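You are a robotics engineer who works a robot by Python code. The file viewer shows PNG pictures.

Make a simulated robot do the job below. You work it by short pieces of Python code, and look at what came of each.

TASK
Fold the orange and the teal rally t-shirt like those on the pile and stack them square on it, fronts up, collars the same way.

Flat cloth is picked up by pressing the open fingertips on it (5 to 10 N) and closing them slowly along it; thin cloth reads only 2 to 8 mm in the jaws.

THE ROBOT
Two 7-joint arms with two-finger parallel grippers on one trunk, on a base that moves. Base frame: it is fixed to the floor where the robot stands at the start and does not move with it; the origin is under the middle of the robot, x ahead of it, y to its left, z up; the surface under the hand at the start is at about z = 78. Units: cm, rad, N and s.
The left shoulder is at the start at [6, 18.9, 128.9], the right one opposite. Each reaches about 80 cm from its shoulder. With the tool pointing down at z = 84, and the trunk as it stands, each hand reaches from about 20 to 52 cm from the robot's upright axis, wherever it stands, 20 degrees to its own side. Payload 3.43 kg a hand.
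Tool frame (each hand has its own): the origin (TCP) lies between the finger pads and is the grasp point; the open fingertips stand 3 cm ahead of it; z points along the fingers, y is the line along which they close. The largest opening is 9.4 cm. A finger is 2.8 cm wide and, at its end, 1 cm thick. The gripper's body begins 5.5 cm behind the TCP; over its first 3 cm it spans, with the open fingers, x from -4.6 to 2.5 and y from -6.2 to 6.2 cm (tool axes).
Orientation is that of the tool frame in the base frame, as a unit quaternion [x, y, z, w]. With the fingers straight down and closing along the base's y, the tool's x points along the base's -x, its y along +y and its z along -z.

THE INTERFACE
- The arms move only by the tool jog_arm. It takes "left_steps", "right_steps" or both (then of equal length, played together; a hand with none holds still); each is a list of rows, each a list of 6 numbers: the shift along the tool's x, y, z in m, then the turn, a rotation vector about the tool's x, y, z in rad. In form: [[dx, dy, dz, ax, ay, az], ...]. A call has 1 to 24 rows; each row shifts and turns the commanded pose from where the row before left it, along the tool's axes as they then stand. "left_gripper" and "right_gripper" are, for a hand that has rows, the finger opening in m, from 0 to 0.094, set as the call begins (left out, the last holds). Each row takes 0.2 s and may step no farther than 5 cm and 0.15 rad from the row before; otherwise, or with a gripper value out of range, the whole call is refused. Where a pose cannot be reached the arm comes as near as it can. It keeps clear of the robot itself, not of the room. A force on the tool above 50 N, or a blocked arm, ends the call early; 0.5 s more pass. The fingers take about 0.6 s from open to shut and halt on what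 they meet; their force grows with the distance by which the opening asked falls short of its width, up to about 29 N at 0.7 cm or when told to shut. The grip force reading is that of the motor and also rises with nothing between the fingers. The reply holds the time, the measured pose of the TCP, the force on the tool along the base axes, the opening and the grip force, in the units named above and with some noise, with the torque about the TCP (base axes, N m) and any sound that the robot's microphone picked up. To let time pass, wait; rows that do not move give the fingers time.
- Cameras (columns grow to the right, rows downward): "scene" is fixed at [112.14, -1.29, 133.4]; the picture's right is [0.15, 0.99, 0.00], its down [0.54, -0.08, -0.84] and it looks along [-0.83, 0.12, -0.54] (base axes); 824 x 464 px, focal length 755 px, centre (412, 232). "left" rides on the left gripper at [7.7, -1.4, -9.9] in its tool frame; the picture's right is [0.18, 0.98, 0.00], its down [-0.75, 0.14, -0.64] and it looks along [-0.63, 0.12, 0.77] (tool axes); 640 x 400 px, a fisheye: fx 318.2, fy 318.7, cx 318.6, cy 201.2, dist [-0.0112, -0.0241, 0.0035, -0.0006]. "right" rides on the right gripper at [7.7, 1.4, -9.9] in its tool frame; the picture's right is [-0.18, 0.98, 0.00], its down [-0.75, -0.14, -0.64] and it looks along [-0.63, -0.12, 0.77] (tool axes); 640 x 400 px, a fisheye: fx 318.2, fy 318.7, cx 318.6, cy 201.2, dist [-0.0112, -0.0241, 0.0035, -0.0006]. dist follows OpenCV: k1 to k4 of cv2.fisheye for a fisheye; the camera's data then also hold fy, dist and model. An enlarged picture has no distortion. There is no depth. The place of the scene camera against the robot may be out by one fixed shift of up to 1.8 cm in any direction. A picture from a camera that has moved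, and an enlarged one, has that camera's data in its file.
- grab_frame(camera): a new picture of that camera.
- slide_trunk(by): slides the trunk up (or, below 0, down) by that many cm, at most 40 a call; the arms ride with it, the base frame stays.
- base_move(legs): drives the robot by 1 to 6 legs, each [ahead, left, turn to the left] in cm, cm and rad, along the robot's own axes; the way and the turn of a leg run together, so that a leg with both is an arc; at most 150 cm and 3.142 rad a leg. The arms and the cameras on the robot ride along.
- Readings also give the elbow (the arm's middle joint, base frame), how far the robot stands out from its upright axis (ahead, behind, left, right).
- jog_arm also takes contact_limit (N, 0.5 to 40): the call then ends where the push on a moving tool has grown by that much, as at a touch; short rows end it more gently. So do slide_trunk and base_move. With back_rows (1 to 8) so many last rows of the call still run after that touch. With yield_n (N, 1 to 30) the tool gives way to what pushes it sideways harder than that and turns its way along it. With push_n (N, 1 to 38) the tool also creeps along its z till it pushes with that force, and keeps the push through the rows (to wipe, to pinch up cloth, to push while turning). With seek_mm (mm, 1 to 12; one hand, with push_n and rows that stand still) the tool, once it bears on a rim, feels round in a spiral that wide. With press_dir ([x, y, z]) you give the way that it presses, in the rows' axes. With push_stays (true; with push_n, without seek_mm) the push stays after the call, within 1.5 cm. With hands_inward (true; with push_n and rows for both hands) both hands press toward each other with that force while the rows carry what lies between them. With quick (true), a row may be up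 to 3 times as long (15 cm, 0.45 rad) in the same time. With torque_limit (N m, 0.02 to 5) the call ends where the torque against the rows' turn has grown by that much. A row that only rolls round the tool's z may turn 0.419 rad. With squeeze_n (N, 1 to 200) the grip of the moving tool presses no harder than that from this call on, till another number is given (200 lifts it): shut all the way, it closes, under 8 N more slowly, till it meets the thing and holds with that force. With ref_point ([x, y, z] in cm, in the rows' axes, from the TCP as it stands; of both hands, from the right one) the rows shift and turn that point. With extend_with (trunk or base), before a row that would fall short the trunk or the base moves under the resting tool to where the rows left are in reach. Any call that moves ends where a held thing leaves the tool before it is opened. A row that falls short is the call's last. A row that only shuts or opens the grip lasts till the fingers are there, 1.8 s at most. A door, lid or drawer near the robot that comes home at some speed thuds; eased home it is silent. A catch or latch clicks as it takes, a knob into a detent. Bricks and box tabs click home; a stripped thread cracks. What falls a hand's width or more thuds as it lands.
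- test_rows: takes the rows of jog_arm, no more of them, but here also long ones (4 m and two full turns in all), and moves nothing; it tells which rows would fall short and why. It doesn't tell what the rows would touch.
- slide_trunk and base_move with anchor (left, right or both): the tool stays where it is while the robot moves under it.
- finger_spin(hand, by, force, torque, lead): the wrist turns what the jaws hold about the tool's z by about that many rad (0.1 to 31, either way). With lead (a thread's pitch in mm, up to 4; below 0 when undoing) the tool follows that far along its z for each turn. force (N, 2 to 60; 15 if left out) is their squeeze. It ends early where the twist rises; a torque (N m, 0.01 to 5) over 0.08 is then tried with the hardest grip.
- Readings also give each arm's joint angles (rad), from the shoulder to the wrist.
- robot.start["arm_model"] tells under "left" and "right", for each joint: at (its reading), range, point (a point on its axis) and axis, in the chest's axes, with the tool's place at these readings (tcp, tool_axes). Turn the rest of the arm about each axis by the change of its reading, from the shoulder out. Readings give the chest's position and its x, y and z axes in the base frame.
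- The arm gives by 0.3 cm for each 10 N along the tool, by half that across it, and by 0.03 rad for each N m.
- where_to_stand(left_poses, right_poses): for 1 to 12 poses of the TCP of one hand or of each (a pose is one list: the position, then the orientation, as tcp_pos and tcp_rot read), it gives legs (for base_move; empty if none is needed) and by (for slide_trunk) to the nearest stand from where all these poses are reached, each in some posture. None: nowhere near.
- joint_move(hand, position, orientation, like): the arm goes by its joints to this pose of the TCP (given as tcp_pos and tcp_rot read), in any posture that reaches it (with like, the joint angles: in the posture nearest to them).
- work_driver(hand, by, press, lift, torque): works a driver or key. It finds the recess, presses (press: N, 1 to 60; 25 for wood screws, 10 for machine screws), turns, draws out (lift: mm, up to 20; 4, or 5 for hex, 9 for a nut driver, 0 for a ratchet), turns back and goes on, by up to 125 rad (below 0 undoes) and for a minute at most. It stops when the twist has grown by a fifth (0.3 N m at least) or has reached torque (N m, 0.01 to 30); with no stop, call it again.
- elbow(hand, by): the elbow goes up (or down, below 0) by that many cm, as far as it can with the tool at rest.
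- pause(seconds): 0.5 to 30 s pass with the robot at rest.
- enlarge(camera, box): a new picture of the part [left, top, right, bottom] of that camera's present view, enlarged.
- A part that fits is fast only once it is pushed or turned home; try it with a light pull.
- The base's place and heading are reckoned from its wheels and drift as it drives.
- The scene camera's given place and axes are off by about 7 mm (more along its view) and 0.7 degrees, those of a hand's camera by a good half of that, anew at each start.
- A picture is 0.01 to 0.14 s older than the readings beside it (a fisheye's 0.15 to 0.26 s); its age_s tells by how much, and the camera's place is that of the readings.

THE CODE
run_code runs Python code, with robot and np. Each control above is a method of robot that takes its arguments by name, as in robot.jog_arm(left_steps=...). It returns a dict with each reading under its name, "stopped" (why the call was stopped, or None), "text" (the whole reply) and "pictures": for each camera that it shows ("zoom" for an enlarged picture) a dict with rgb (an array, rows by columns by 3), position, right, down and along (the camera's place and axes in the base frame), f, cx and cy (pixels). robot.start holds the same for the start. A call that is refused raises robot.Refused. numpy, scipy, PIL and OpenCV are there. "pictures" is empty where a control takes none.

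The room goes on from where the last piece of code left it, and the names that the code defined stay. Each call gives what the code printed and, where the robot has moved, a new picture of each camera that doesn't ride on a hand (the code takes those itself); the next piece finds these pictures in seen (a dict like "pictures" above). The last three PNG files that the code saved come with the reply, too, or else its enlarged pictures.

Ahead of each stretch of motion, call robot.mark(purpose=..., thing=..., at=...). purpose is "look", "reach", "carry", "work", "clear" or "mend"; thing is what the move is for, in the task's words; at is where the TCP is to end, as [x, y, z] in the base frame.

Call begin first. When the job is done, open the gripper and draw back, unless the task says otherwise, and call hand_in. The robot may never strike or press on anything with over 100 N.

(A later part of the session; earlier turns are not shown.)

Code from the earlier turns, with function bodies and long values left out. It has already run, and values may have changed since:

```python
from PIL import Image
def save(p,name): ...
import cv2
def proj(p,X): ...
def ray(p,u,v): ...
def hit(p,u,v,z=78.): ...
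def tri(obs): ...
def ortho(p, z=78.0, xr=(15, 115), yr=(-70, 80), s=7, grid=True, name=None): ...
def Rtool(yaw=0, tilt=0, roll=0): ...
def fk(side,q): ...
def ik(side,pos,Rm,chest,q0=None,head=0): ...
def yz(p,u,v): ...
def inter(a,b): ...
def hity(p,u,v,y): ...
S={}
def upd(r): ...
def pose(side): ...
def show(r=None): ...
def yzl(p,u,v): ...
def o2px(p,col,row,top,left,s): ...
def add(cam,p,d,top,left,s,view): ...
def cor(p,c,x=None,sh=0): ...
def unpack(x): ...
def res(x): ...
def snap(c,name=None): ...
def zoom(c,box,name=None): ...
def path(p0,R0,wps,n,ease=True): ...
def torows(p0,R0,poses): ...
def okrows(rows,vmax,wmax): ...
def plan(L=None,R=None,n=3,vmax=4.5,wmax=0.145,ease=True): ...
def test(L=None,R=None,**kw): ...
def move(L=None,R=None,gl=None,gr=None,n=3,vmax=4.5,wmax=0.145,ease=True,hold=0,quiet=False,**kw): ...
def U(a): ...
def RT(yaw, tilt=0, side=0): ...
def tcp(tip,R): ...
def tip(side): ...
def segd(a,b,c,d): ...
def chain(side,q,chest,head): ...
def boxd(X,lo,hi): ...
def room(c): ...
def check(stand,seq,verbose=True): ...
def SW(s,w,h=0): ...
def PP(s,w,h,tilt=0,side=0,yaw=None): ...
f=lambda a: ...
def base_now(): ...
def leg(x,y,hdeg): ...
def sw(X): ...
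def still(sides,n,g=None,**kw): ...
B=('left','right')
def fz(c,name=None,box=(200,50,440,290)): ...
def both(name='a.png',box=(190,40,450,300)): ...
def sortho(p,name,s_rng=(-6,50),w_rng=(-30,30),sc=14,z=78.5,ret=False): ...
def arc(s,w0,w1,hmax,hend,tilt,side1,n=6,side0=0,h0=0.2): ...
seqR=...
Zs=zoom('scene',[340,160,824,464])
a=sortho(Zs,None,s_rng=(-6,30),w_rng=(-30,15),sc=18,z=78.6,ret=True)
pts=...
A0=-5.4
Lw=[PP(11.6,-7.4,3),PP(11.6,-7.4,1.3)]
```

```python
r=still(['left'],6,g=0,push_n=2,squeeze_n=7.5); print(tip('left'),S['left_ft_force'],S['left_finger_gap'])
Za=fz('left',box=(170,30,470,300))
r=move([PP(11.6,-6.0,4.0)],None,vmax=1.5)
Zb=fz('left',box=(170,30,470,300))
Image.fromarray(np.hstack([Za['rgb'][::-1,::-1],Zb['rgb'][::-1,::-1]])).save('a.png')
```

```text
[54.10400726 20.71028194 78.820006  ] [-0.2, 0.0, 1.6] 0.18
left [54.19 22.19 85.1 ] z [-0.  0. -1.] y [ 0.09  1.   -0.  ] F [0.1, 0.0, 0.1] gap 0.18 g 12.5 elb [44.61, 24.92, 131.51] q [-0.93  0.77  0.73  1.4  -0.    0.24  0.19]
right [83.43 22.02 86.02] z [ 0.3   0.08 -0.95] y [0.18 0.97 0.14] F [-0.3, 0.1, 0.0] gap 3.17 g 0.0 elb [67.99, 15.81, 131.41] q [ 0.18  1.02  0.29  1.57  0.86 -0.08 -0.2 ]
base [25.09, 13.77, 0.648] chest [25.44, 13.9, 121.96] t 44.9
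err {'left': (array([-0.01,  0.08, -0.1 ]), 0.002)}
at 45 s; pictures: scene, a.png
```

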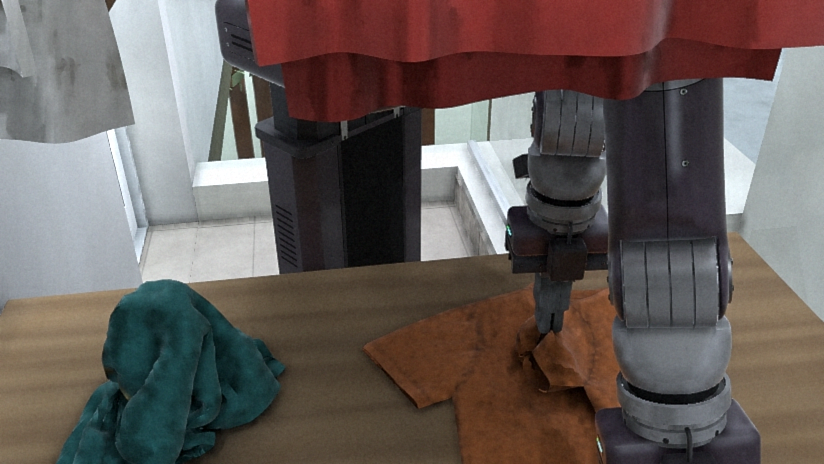

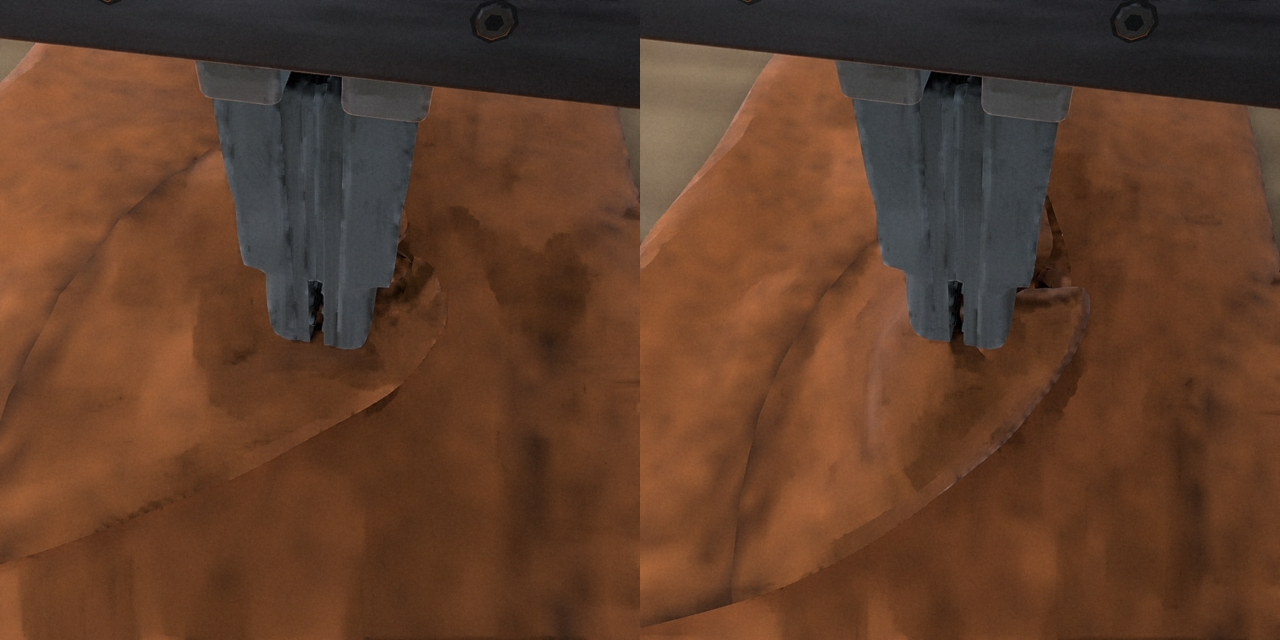

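```python
Lw=[PP(11.6,-1.5,8.3),PP(11.6,5.0,11.0,0,-5)]
r=move(Lw,None,vmax=2.5,quiet=True)
a=sortho(snap('left'),None,s_rng=(-4,30),w_rng=(-18,16),sc=17,z=78.7,ret=True)
Lw=[PP(11.6,1.0,7.3,0,-8),PP(11.6,-2.6,2.2,0,-8)]
r=move(Lw,None,vmax=2.0)
b=sortho(snap('left'),None,s_rng=(-4,30),w_rng=(-18,16),sc=17,z=78.7,ret=True)
Image.fromarray(np.hstack([a,b])).save('a.png')
Image.fromarray(np.hstack([snap(c)['rgb'][::-1,::-1] for c in B])).save('b.png')
```

```text
left [54.62 25.89 83.41] z [-0.01 -0.14 -0.99] y [ 0.09  0.99 -0.14] F [0.0, 0.1, 0.4] gap 0.18 g 13.2 elb [45.1, 29.69, 129.79] q [-0.76  0.76  0.85  1.3   0.55  0.26 -0.52]
right [83.44 22.03 86.02] z [ 0.3   0.08 -0.95] y [0.18 0.97 0.14] F [-0.4, 0.3, -0.2] gap 3.17 g 0.1 elb [67.99, 15.81, 131.41] q [ 0.18  1.02  0.29  1.57  0.86 -0.08 -0.2 ]
base [25.09, 13.77, 0.648] chest [25.45, 13.95, 121.99] t 50.1
err {'left': (array([ 0.06, -0.02,  0.04]), 0.004)}
at 50 s; pictures: scene, a.png, b.png
```

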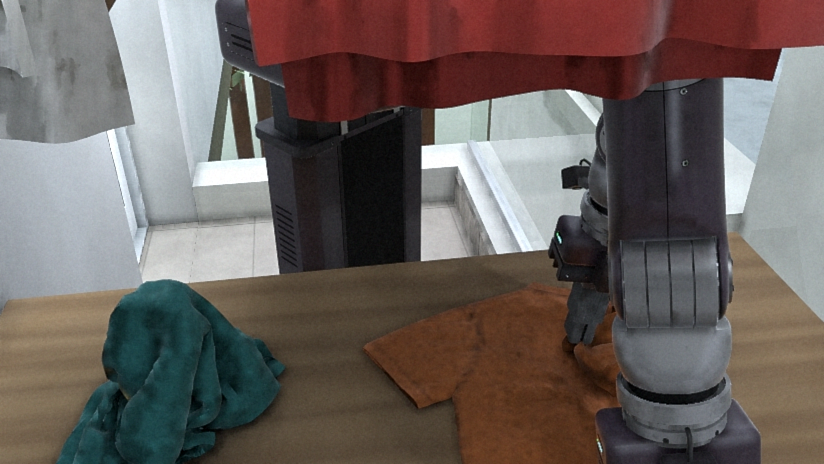

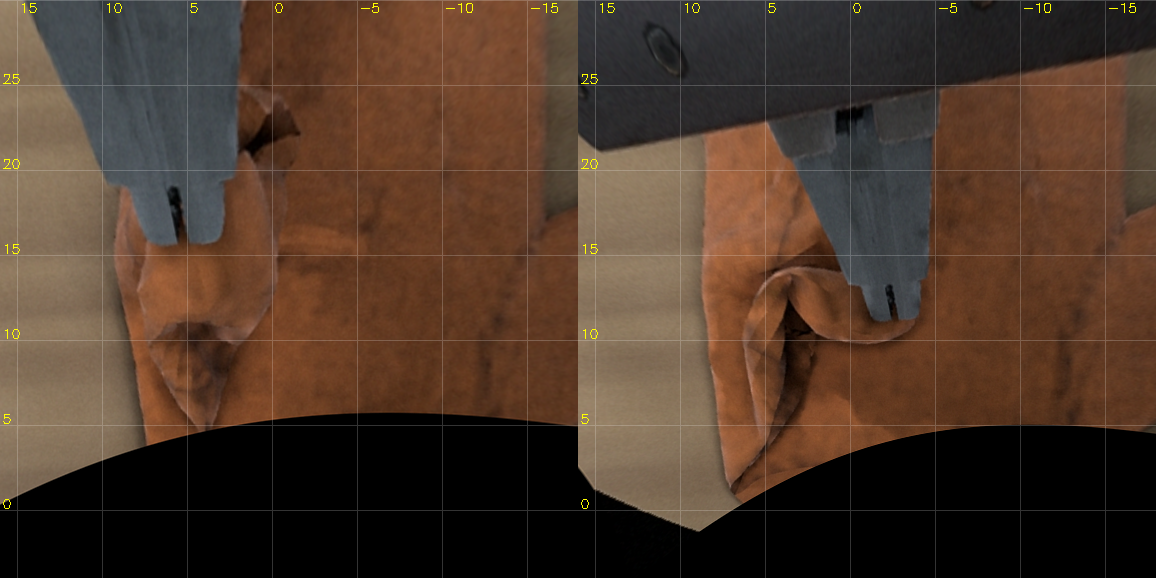

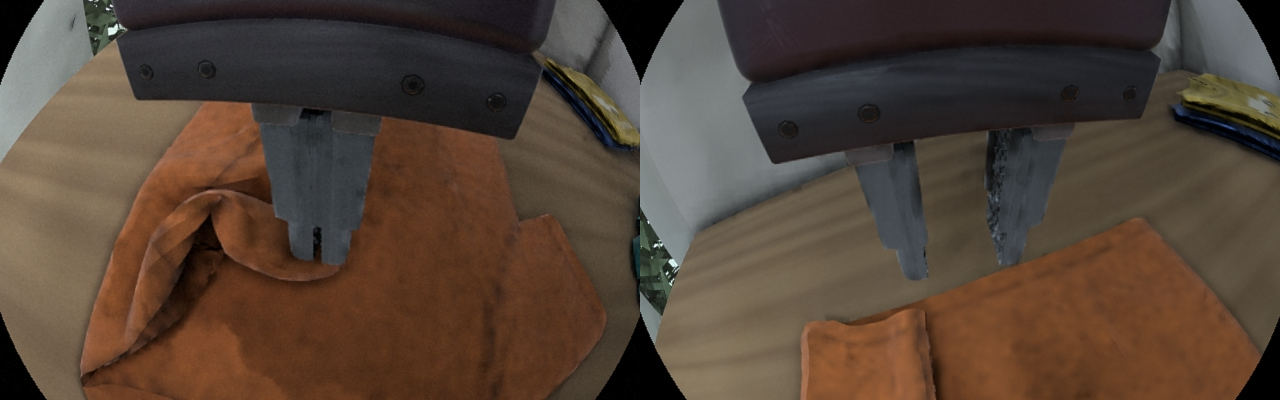

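```python
Lw=[PP(11.8,2,9.0,0,-5),PP(12.0,8.5,12.6,0,0),PP(12.0,14.0,12.0,0,0)]
r=move(Lw,None,vmax=2.5)
sortho(snap('left'),'a.png',s_rng=(-4,30),w_rng=(-18,20),sc=17,z=78.7)
Image.fromarray(np.hstack([snap(c)['rgb'][::-1,::-1] for c in B])).save('b.png')
Z=zoom('left',[60,0,460,200]); Image.fromarray(Z['rgb'][::-1,::-1]).save('c.png')
```

```text
left [56.44 42.02 93.16] z [-0. -0. -1.] y [ 0.09  1.   -0.  ] F [0.1, -0.1, 0.1] gap 0.18 g 12.6 elb [42.7, 38.59, 137.6] q [-0.4   0.59  0.64  1.5   0.    0.41 -0.34]
right [83.44 22.05 86.04] z [ 0.3   0.08 -0.95] y [0.18 0.97 0.14] F [-0.3, 0.2, 0.0] gap 3.17 g 0.0 elb [67.99, 15.81, 131.41] q [ 0.19  1.02  0.3   1.57  0.86 -0.08 -0.2 ]
base [25.09, 13.77, 0.648] chest [25.45, 14.0, 121.99] t 53.1
err {'left': (array([-0.04,  0.03, -0.04]), 0.003)}
at 53 s; pictures: scene, a.png, b.png, c.png
```

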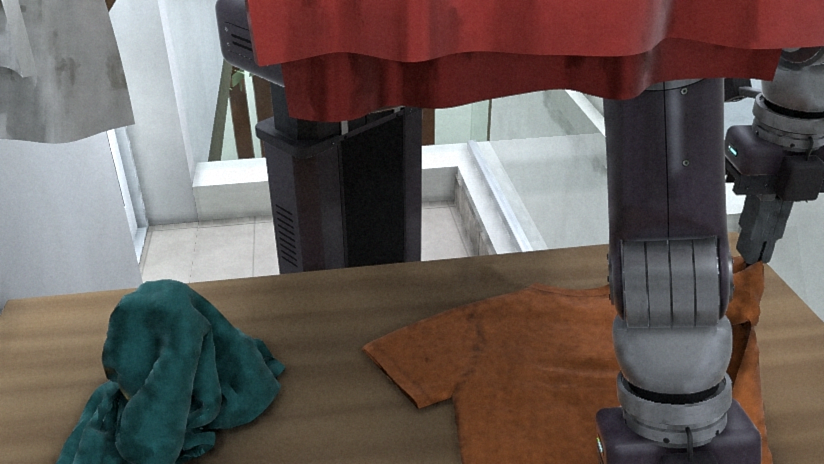

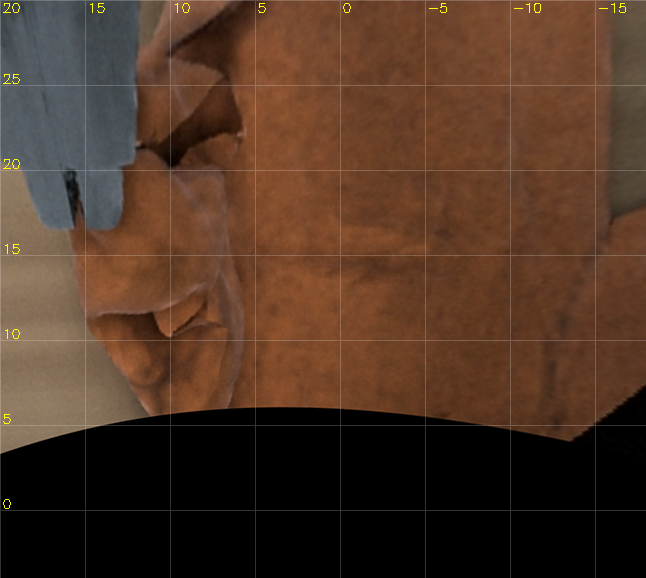

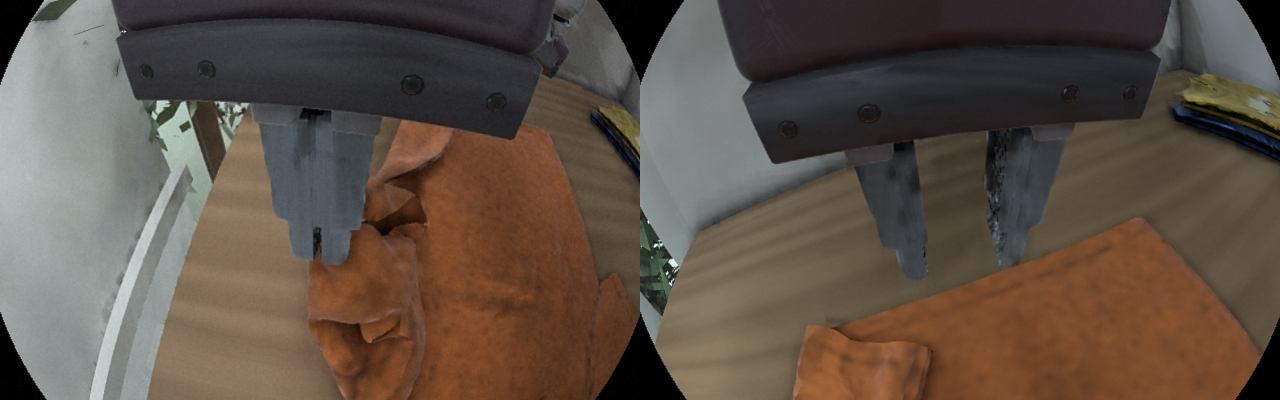

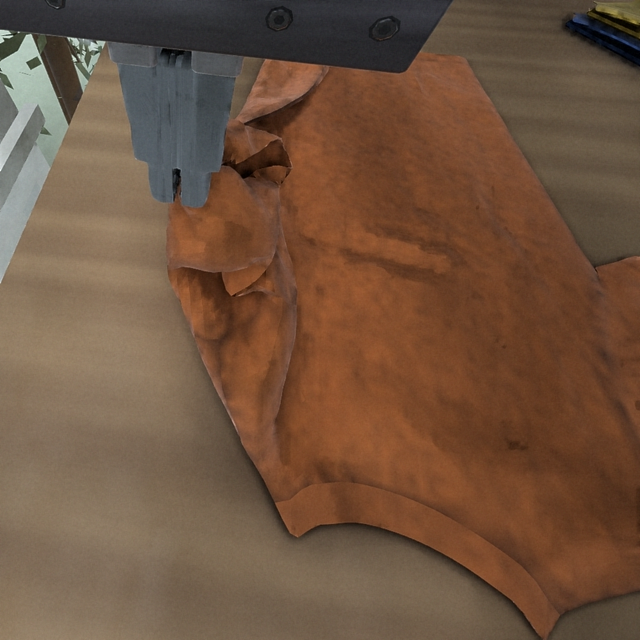

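```python
Lw=[PP(12.0,18.0,8.0,0,0),PP(12.0,20.3,4.2,0,0)]
r=move(Lw,None,vmax=2.5)
sortho(snap('left'),'a.png',s_rng=(-4,30),w_rng=(-18,26),sc=17,z=78.7)
Z=zoom('left',[60,0,460,200]); Image.fromarray(Z['rgb'][::-1,::-1]).save('c.png')
Image.fromarray(snap('right')['rgb'][::-1,::-1]).save('b.png')
```

```text
left [57.07 48.22 85.37] z [-0. -0. -1.] y [ 0.09  1.   -0.  ] F [-0.1, -0.1, 0.0] gap 0.18 g 11.7 elb [44.79, 43.31, 130.3] q [-0.26  0.88  0.62  1.28  0.    0.37 -0.48]
right [83.43 22.08 86.03] z [ 0.3   0.08 -0.95] y [0.18 0.97 0.14] F [-0.3, 0.3, 0.0] gap 3.17 g 0.0 elb [67.99, 15.81, 131.41] q [ 0.19  1.02  0.3   1.57  0.86 -0.08 -0.2 ]
base [25.09, 13.77, 0.648] chest [25.48, 14.04, 121.99] t 54.7
err {'left': (array([-0.01, -0.04, -0.03]), 0.003)}
at 55 s; pictures: scene, a.png, c.png, b.png
```

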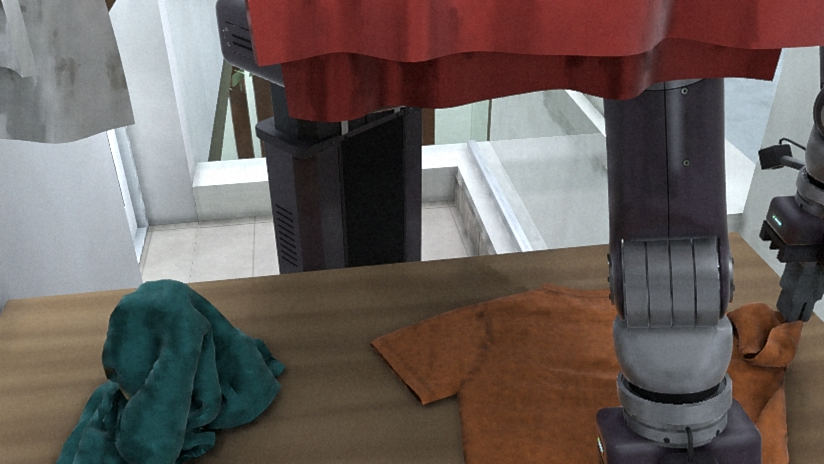

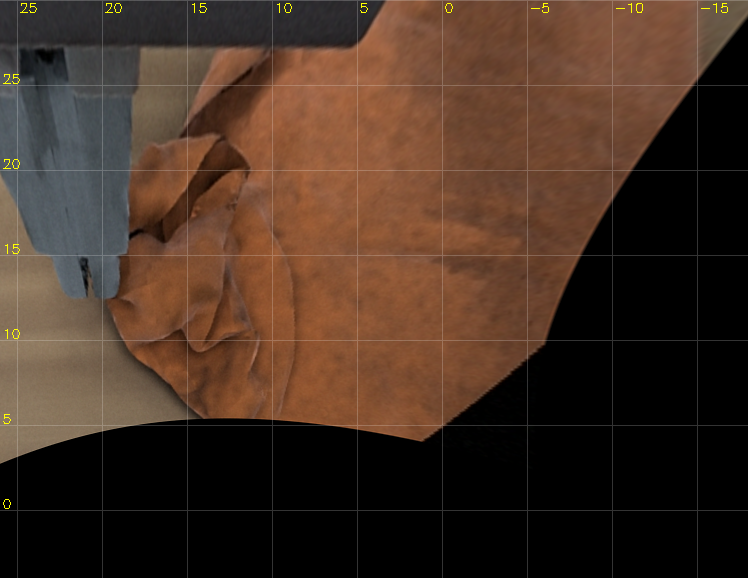

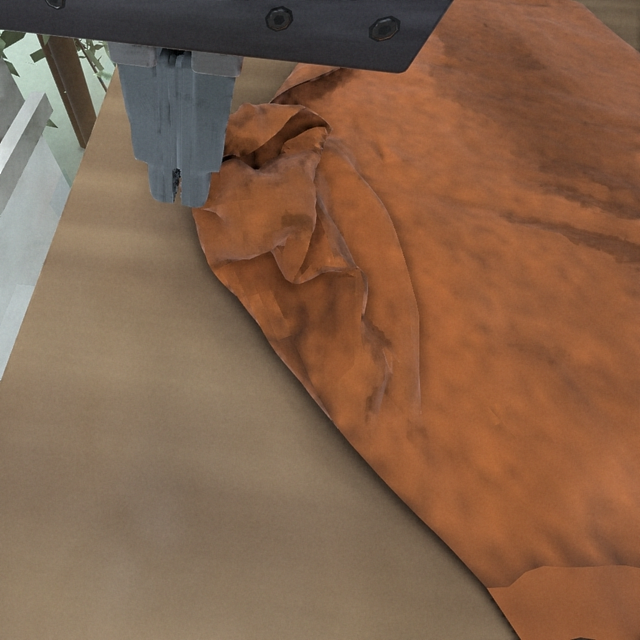

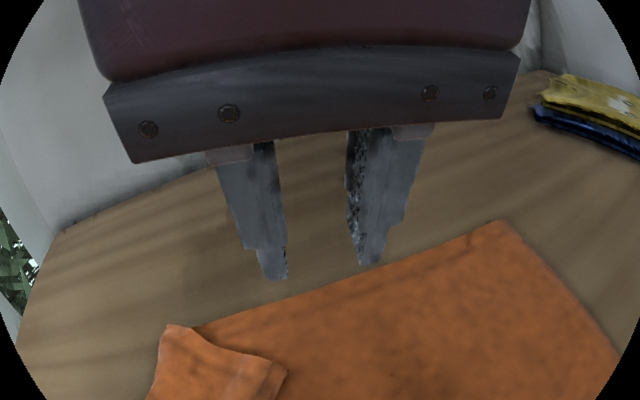

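```python
Ps=snap('scene')
for nm,uv in dict(Rt=(371,344),Rc=(423,405),Ra=(459,394),Rn=(543,286),Re=(464,460)).items(): print(nm,sw(hit(Ps,*uv,78.6)))
print('Rh',sw(hit(snap('right'),639-501,399-220,78.6)))
Z=zoom('left',[60,0,460,200]); print('Ln',sw(hit(Z,639-489,639-588,78.6)))
```

```text
Rt [  8.6 -24.6]
Rc [ 18.1 -19.6]
Ra [ 16.9 -15.9]
Rn [-0.4 -3.7]
Re [ 25.2 -16.4]
Rh [ 42.5 -15.8]
Ln [1.4 8.7]
at 55 s; pictures: 134_zoom.png
```

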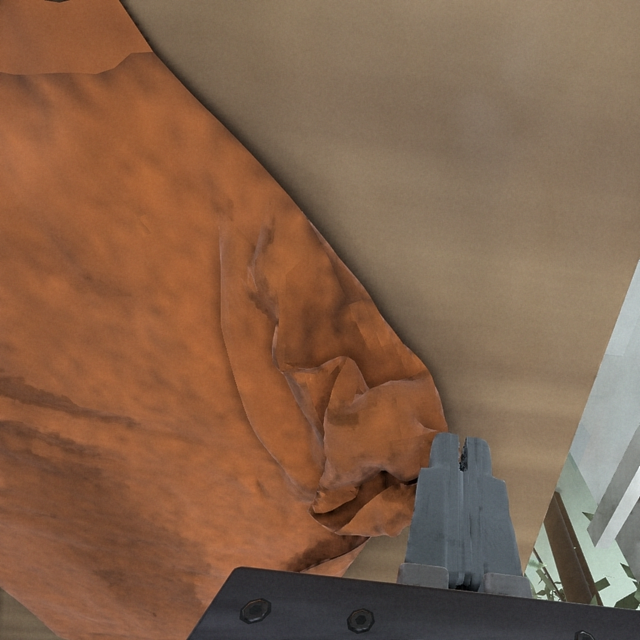

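```python
Lw=[PP(12,17.5,7,0,0),PP(11.9,12.5,9.6,0,-6),PP(11.7,7,10.0,0,-15),PP(11.5,1.5,7.4,0,-26),PP(11.5,-1.3,2.6,0,-32)]
robot.mark(purpose='work',thing='orange t-shirt, fold the left side in',at=list(Lw[-1][0]))
r=move(Lw,None,vmax=3.2)
sortho(snap('left'),'a.png',s_rng=(-4,30),w_rng=(-18,20),sc=17,z=78.9)
Z=zoom('left',[120,0,520,200]); Image.fromarray(Z['rgb'][::-1,::-1]).save('c.png')
Image.fromarray(snap('right')['rgb'][::-1,::-1]).save('b.png')
```

```text
left [54.71 28.37 83.29] z [-0.05 -0.53 -0.85] y [ 0.08  0.85 -0.53] F [-0.1, 0.3, 0.4] gap 0.18 g 13.3 elb [45.59, 37.3, 126.59] q [-0.48  0.88  0.84  1.16  0.97  0.66 -1.18]
right [83.44 22.06 86.02] z [ 0.3   0.08 -0.95] y [0.18 0.97 0.14] F [-0.2, 0.3, -0.1] gap 3.17 g 0.0 elb [67.99, 15.81, 131.41] q [ 0.19  1.02  0.3   1.57  0.86 -0.08 -0.2 ]
base [25.09, 13.77, 0.648] chest [25.47, 14.0, 121.99] t 57.7
err {'left': (array([ 0.02, -0.01, -0.05]), 0.006)}
at 59 s; pictures: scene, a.png, c.png, b.png
```

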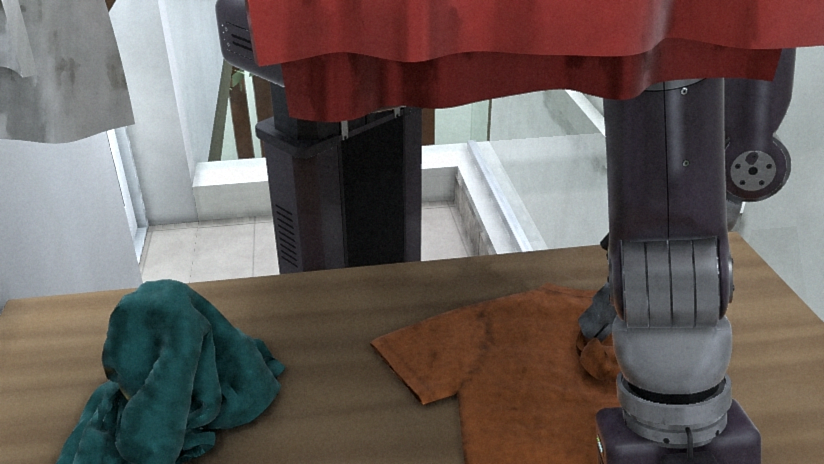

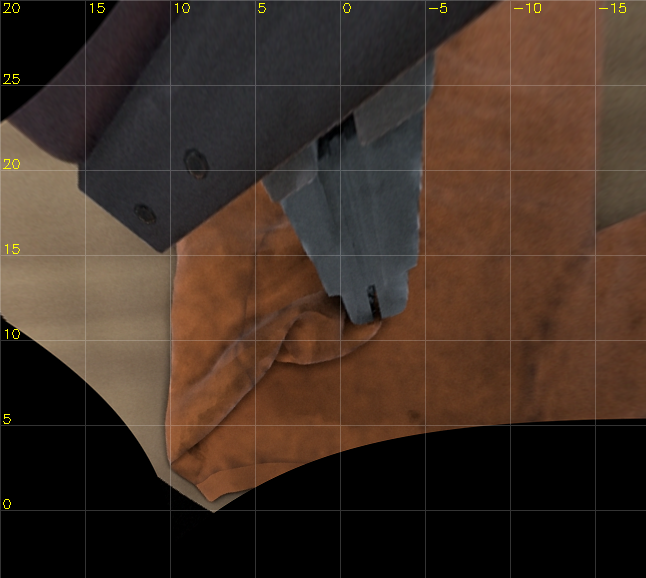

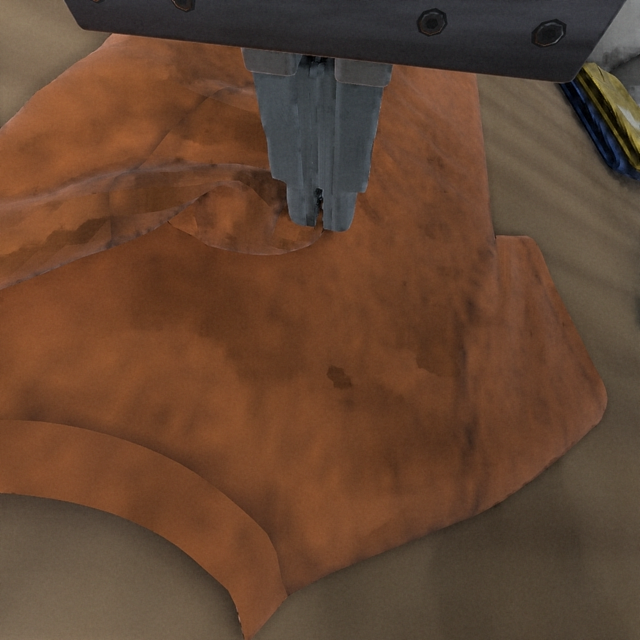

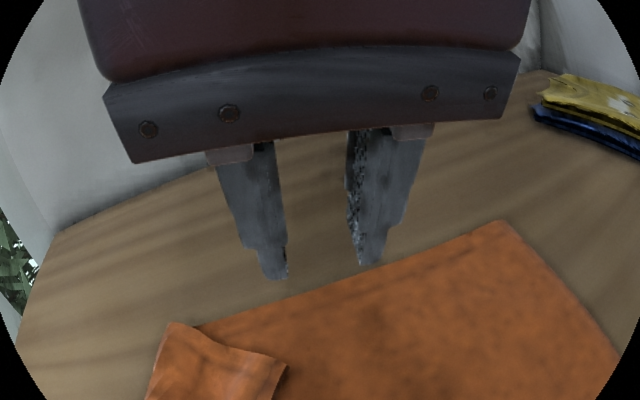

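```python
Lw=[PP(11.5,-1.3,3.4,0,-30),PP(11.3,-3,7,0,-18),PP(10.5,-9,10,0,-4)]
robot.mark(purpose='clear',thing='orange t-shirt, left side',at=list(Lw[-1][0]))
r=move(Lw,None,gl=3.2,vmax=2.5)
a=sortho(zoom('left',[200,0,640,300]),None,s_rng=(-4,48),w_rng=(-18,18),sc=15,z=78.9,ret=True)
b=sortho(zoom('right',[100,0,540,200]),None,s_rng=(-4,48),w_rng=(-18,18),sc=15,z=78.9,ret=True)
Image.fromarray(np.hstack([a,b])).save('a.png')
Z=zoom('left',[260,40,520,300]); Image.fromarray(Z['rgb'][::-1,::-1]).save('c.png')
```

```text
left [52.84 19.41 91.21] z [-0.   -0.07 -1.  ] y [ 0.09  0.99 -0.07] F [0.0, 0.1, 0.3] gap 3.2 g 0.0 elb [43.39, 24.1, 137.6] q [-0.98  0.7   0.46  1.74  0.3   0.23 -0.05]
right [83.41 22.02 86.  ] z [ 0.3   0.08 -0.95] y [0.18 0.97 0.14] F [-0.4, 0.2, 0.0] gap 3.17 g 0.1 elb [67.99, 15.81, 131.41] q [ 0.18  1.02  0.29  1.57  0.86 -0.08 -0.2 ]
base [25.09, 13.77, 0.648] chest [25.44, 13.87, 121.97] t 61.6
err {'left': (array([-0.  , -0.03,  0.02]), 0.003)}
at 62 s; pictures: scene, a.png, c.png
```

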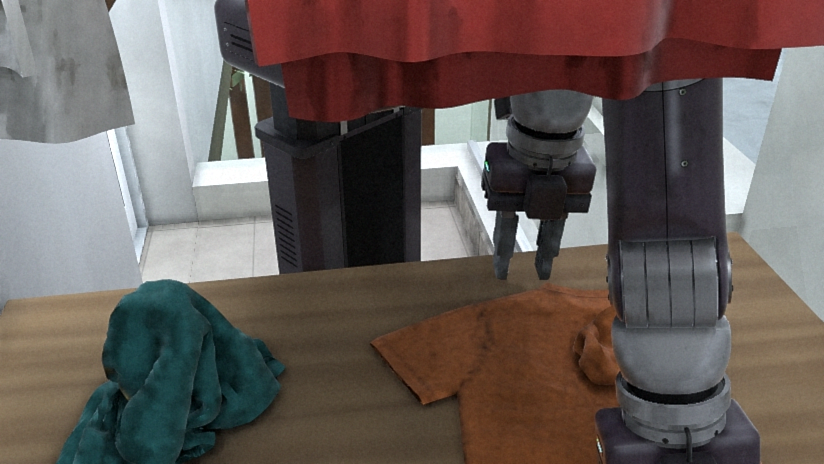

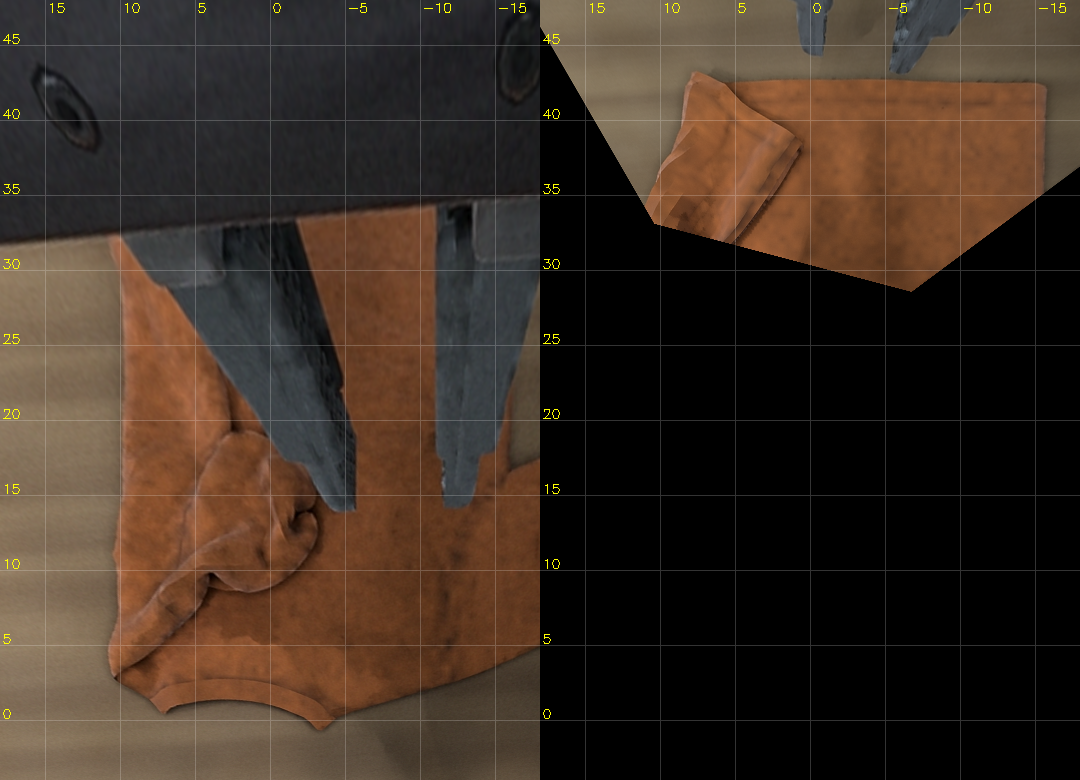

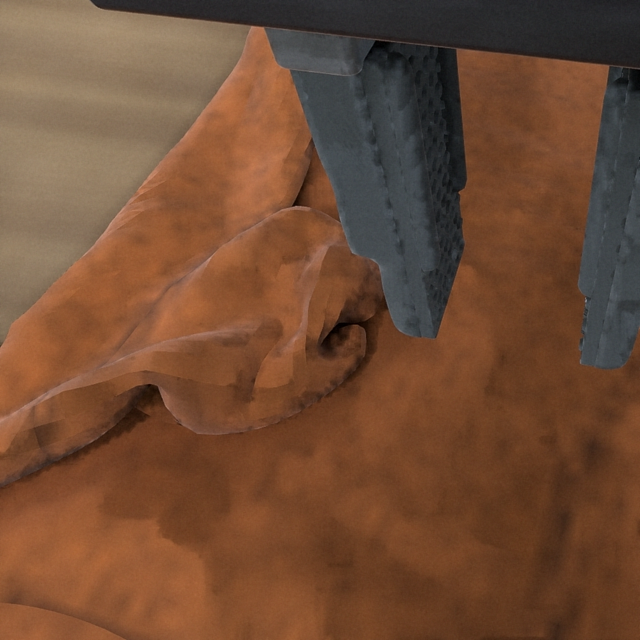

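```python
Za=zoom('left',[350,100,480,230]); Zb=zoom('scene',[560,290,680,400])
Image.fromarray(np.hstack([Za['rgb'][::-1,::-1],cv2.resize(Zb['rgb'],(int(Zb['rgb'].shape[1]*640/Zb['rgb'].shape[0]),640))[:,250:800]])).save('a.png')
Z=zoom('right',[320,0,540,120]); Image.fromarray(Z['rgb'][::-1,::-1]).save('b.png')
```

```text
at 62 s; pictures: a.png, b.png
```

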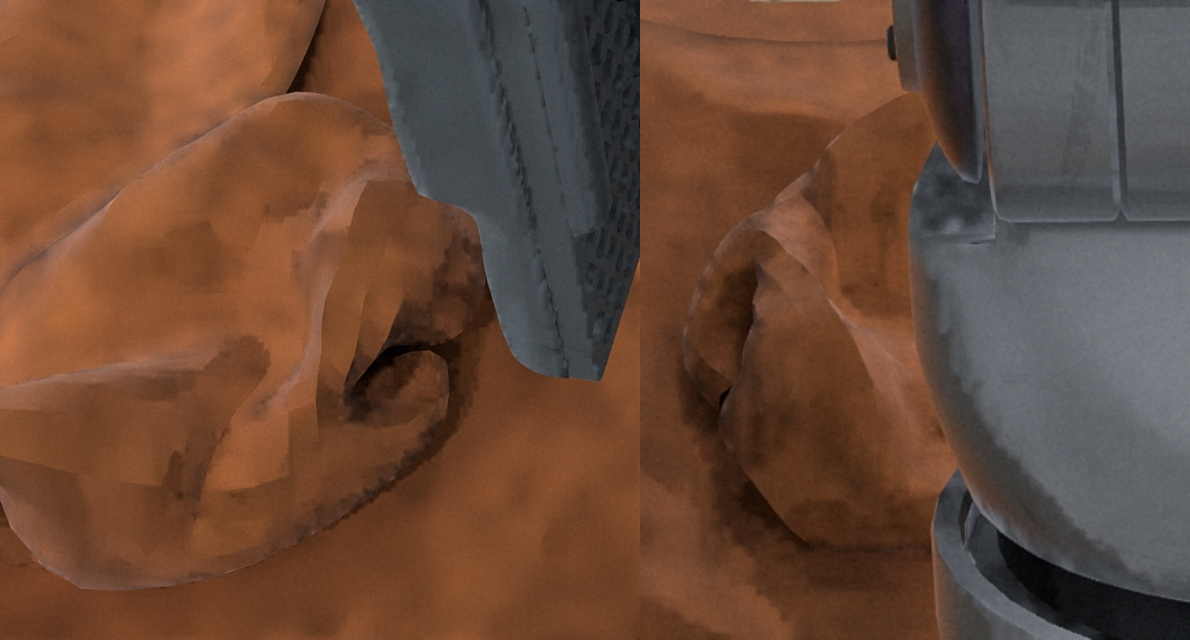

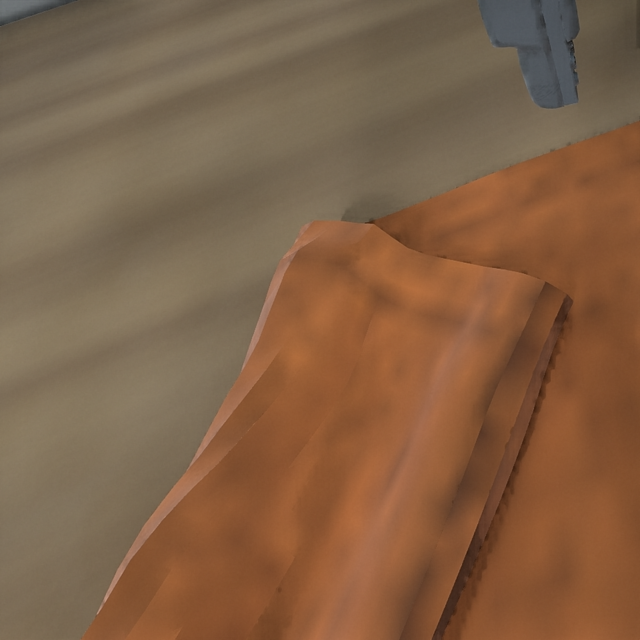

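```python
Lw=[PP(11.8,-1.5,5.5),PP(12.0,-0.4,1.45)]
robot.mark(purpose='mend',thing='orange t-shirt, left cuff tucked under',at=list(Lw[-1][0]))
r=move(Lw,None,vmax=3,quiet=True); print(tip('left'),S['left_ft_force'])
r=still(['left'],5,g=0,squeeze_n=7.5); print(tip('left'),S['left_ft_force'],S['left_finger_gap'])
Za=fz('left',box=(170,30,470,300))
r=move([PP(11.5,1.0,5,0,-3),PP(11.0,3.5,8.5,0,-8)],None,vmax=2)
Zb=fz('left',box=(170,0,470,270))
Image.fromarray(np.hstack([Za['rgb'][::-1,::-1],Zb['rgb'][::-1,::-1]])).save('a.png')
```

```text
[55.1272025  27.73255868 79.590078  ] [-0.2, 0.0, 0.2]
[55.04120883 27.67282876 79.670108  ] [0.0, 0.1, 0.2] 0.18
left [54.56 32.   89.71] z [-0.01 -0.13 -0.99] y [ 0.09  0.99 -0.13] F [-0.1, 0.0, 0.0] gap 0.18 g 17.0 elb [44.68, 34.09, 135.91] q [-0.59  0.68  0.61  1.61  0.48  0.29 -0.62]
right [83.44 22.05 86.02] z [ 0.3   0.08 -0.95] y [0.18 0.97 0.14] F [-0.3, 0.3, -0.2] gap 3.17 g 0.1 elb [67.99, 15.81, 131.41] q [ 0.19  1.02  0.29  1.57  0.86 -0.08 -0.2 ]
base [25.09, 13.77, 0.648] chest [25.46, 13.99, 121.97] t 67.9
err {'left': (array([ 0.02, -0.04,  0.04]), 0.006)}
at 68 s; pictures: scene, a.png
```

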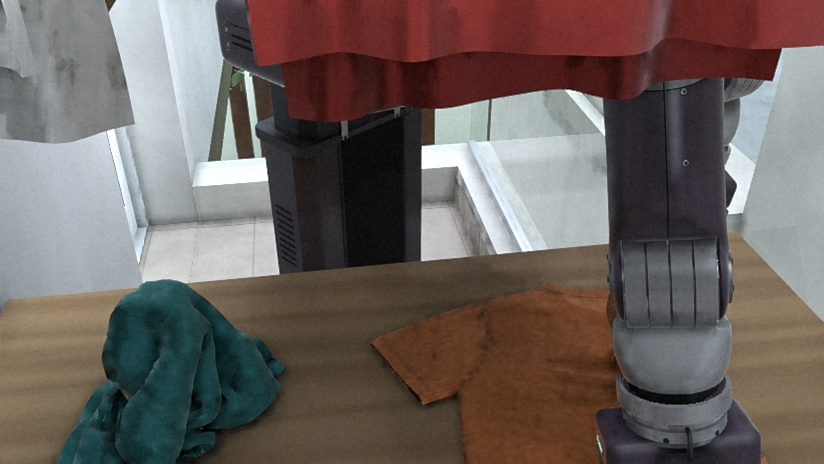

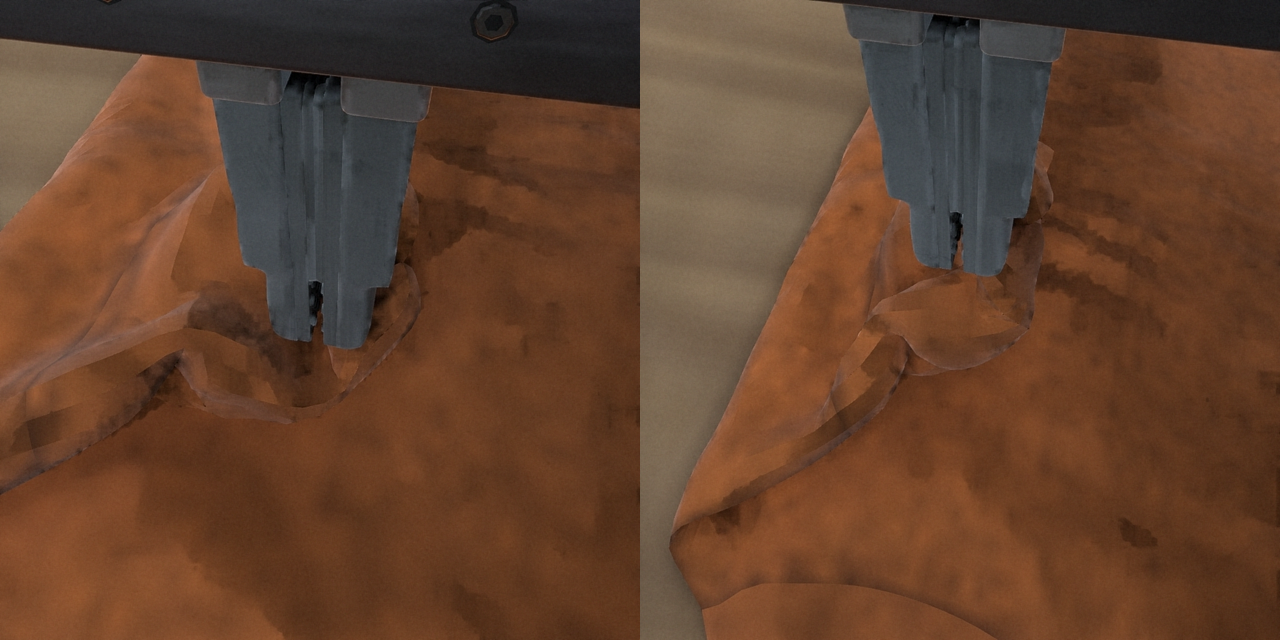

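```python
r=move([PP(11.3,3.2,6.3,0,-8),PP(12,7.5,4.2,0,-12),PP(12.3,12.0,3.2,0,-15)],None,vmax=2)
Zb=fz('left','a.png',box=(140,0,440,270))
sortho(snap('left'),'b.png',s_rng=(-4,26),w_rng=(-10,20),sc=22,z=79.2)
```

```text
left [56.68 40.74 84.32] z [-0.03 -0.26 -0.97] y [ 0.09  0.96 -0.26] F [0.0, 0.0, 0.2] gap 0.16 g 17.3 elb [45.71, 42.0, 129.2] q [-0.32  0.93  0.6   1.29  0.52  0.49 -0.91]
right [83.44 22.06 86.04] z [ 0.3   0.08 -0.95] y [0.18 0.97 0.14] F [-0.2, 0.3, 0.0] gap 3.17 g 0.1 elb [67.99, 15.81, 131.41] q [ 0.19  1.02  0.3   1.57  0.86 -0.08 -0.2 ]
base [25.09, 13.77, 0.648] chest [25.46, 14.0, 121.97] t 70.8
err {'left': (array([ 0.01, -0.  ,  0.02]), 0.003)}
at 71 s; pictures: scene, a.png, b.png
```

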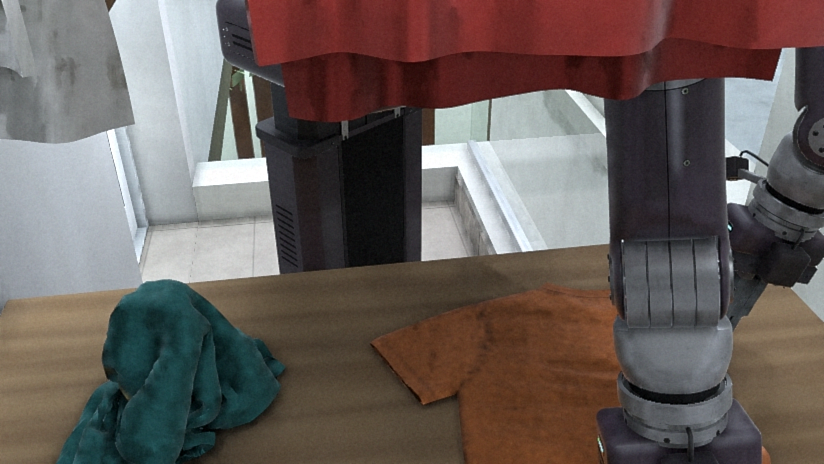

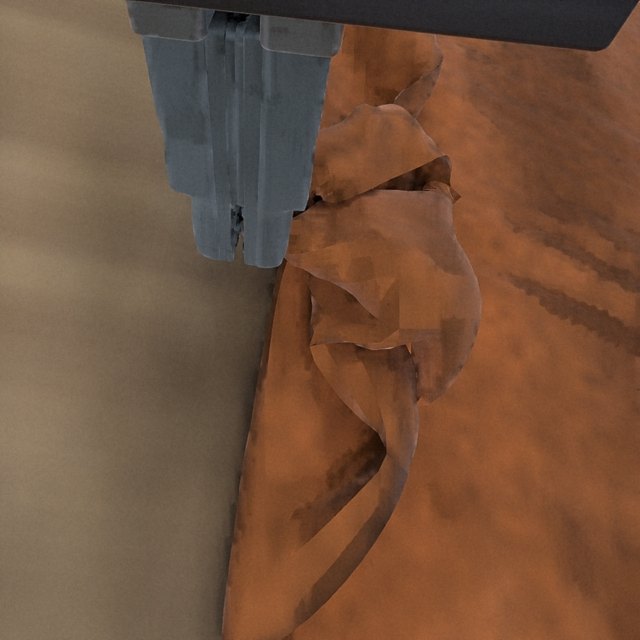

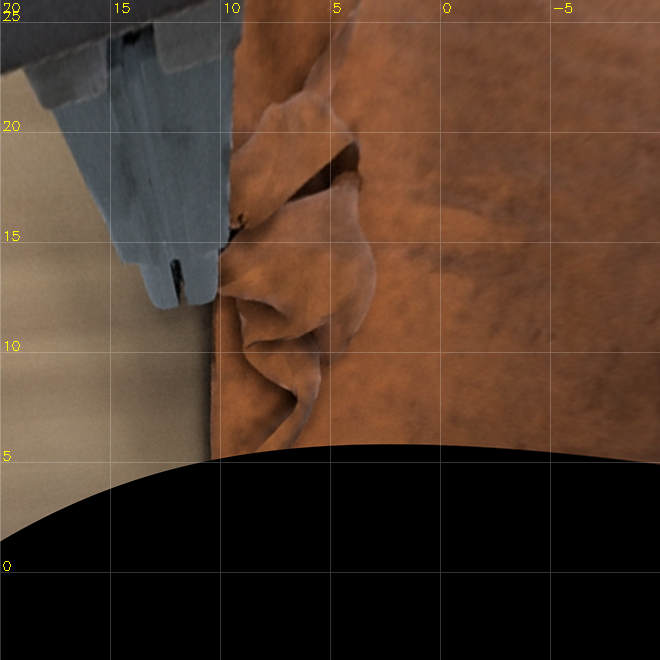

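```python
def enh(im,clip=3.0):
    lab=cv2.cvtColor(np.ascontiguousarray(im),cv2.COLOR_RGB2LAB); lab[...,0]=cv2.createCLAHE(clip,(4,4)).apply(lab[...,0]); return cv2.cvtColor(lab,cv2.COLOR_LAB2RGB)
def zavg(c,box,n=4):
    Zs=[zoom(c,box) for i in range(n)]; Z=dict(Zs[0]); Z['rgb']=np.mean([z['rgb'] for z in Zs],0).astype(np.uint8); return Z
Z=zavg('left',[195,50,335,200])
Image.fromarray(cv2.resize(enh(Z['rgb'][::-1,::-1]),None,fx=1.6,fy=1.6,interpolation=cv2.INTER_CUBIC)).save('a.png')
```

```text
at 71 s; pictures: a.png
```

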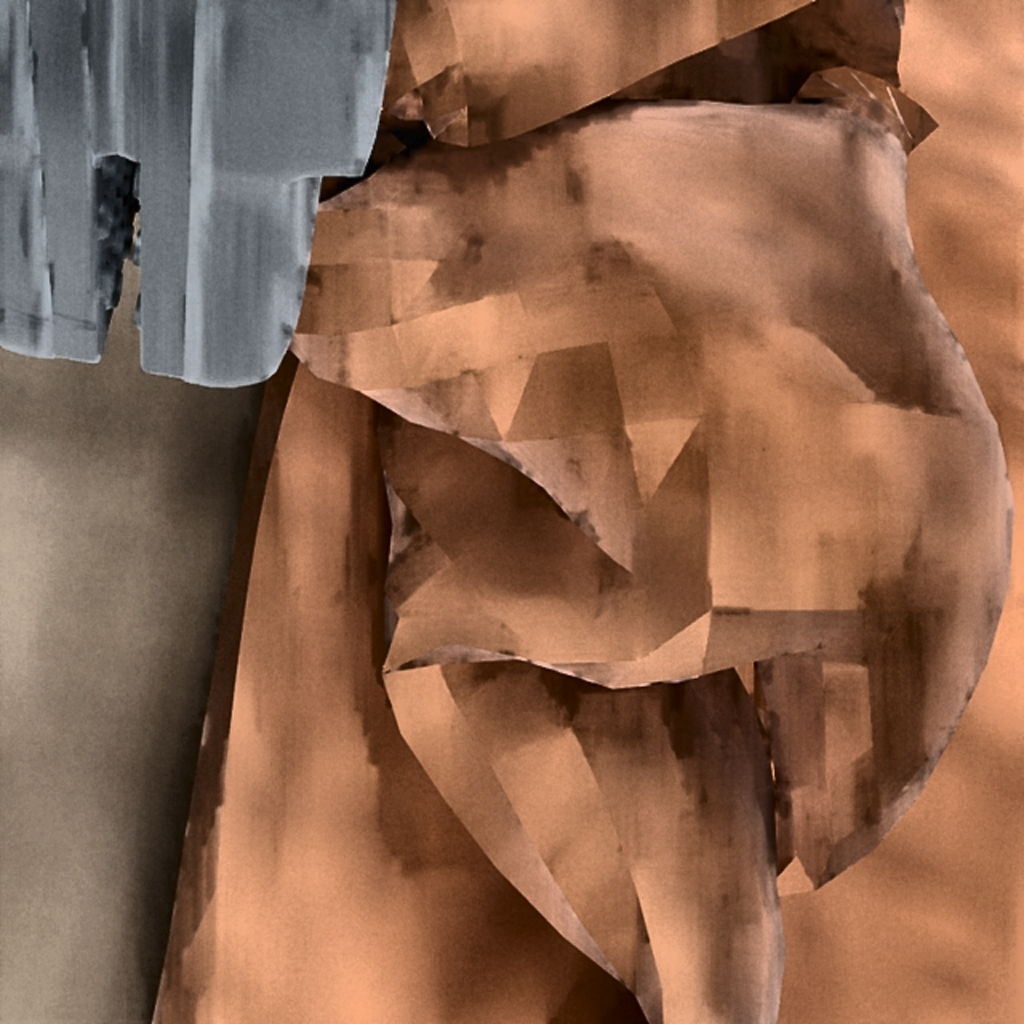

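```python
Lw=[PP(12.3,12.0,4.2,0,-13),PP(13.5,8,6,0,-5),PP(15.0,4.8,5.0,0,0)]
Rw=[PP(39.5,1.5,4.5,16,0)]
r=move(Lw,Rw,gl=2.8,gr=2.8,vmax=2.5)
Z=zavg('left',[220,60,420,260]); Z2=zavg('right',[200,0,460,230])
Image.fromarray(np.hstack([Z['rgb'][::-1,::-1],Z2['rgb'][::-1,::-1]])).save('a.png')
a=sortho(snap('left'),None,s_rng=(4,30),w_rng=(-8,18),sc=22,z=79.4,ret=True)
b=sortho(snap('right'),None,s_rng=(22,48),w_rng=(-8,18),sc=22,z=79.1,ret=True)
Image.fromarray(np.hstack([a,b])).save('b.png')
```

```text
left [58.65 32.5  86.17] z [ 0. -0. -1.] y [0.09 1.   0.  ] F [-0.2, 0.0, 0.4] gap 2.76 g 0.0 elb [46.98, 32.52, 132.0] q [-0.65  0.88  0.52  1.45 -0.    0.3  -0.09]
right [81.9  26.91 85.59] z [ 0.28 -0.03 -0.96] y [ 0.1  1.  -0. ] F [-0.3, 0.1, -0.1] gap 2.76 g 0.1 elb [66.62, 20.6, 130.49] q [ 0.02  1.31 -0.21  1.73  2.05 -0.21 -1.35]
base [25.09, 13.77, 0.648] chest [25.46, 13.96, 121.97] t 73.2
err {'left': (array([ 0.05, -0.05, -0.03]), 0.003), 'right': (array([ 0.04, -0.12,  0.01]), 0.006)}
at 73 s; pictures: scene, a.png, b.png
```

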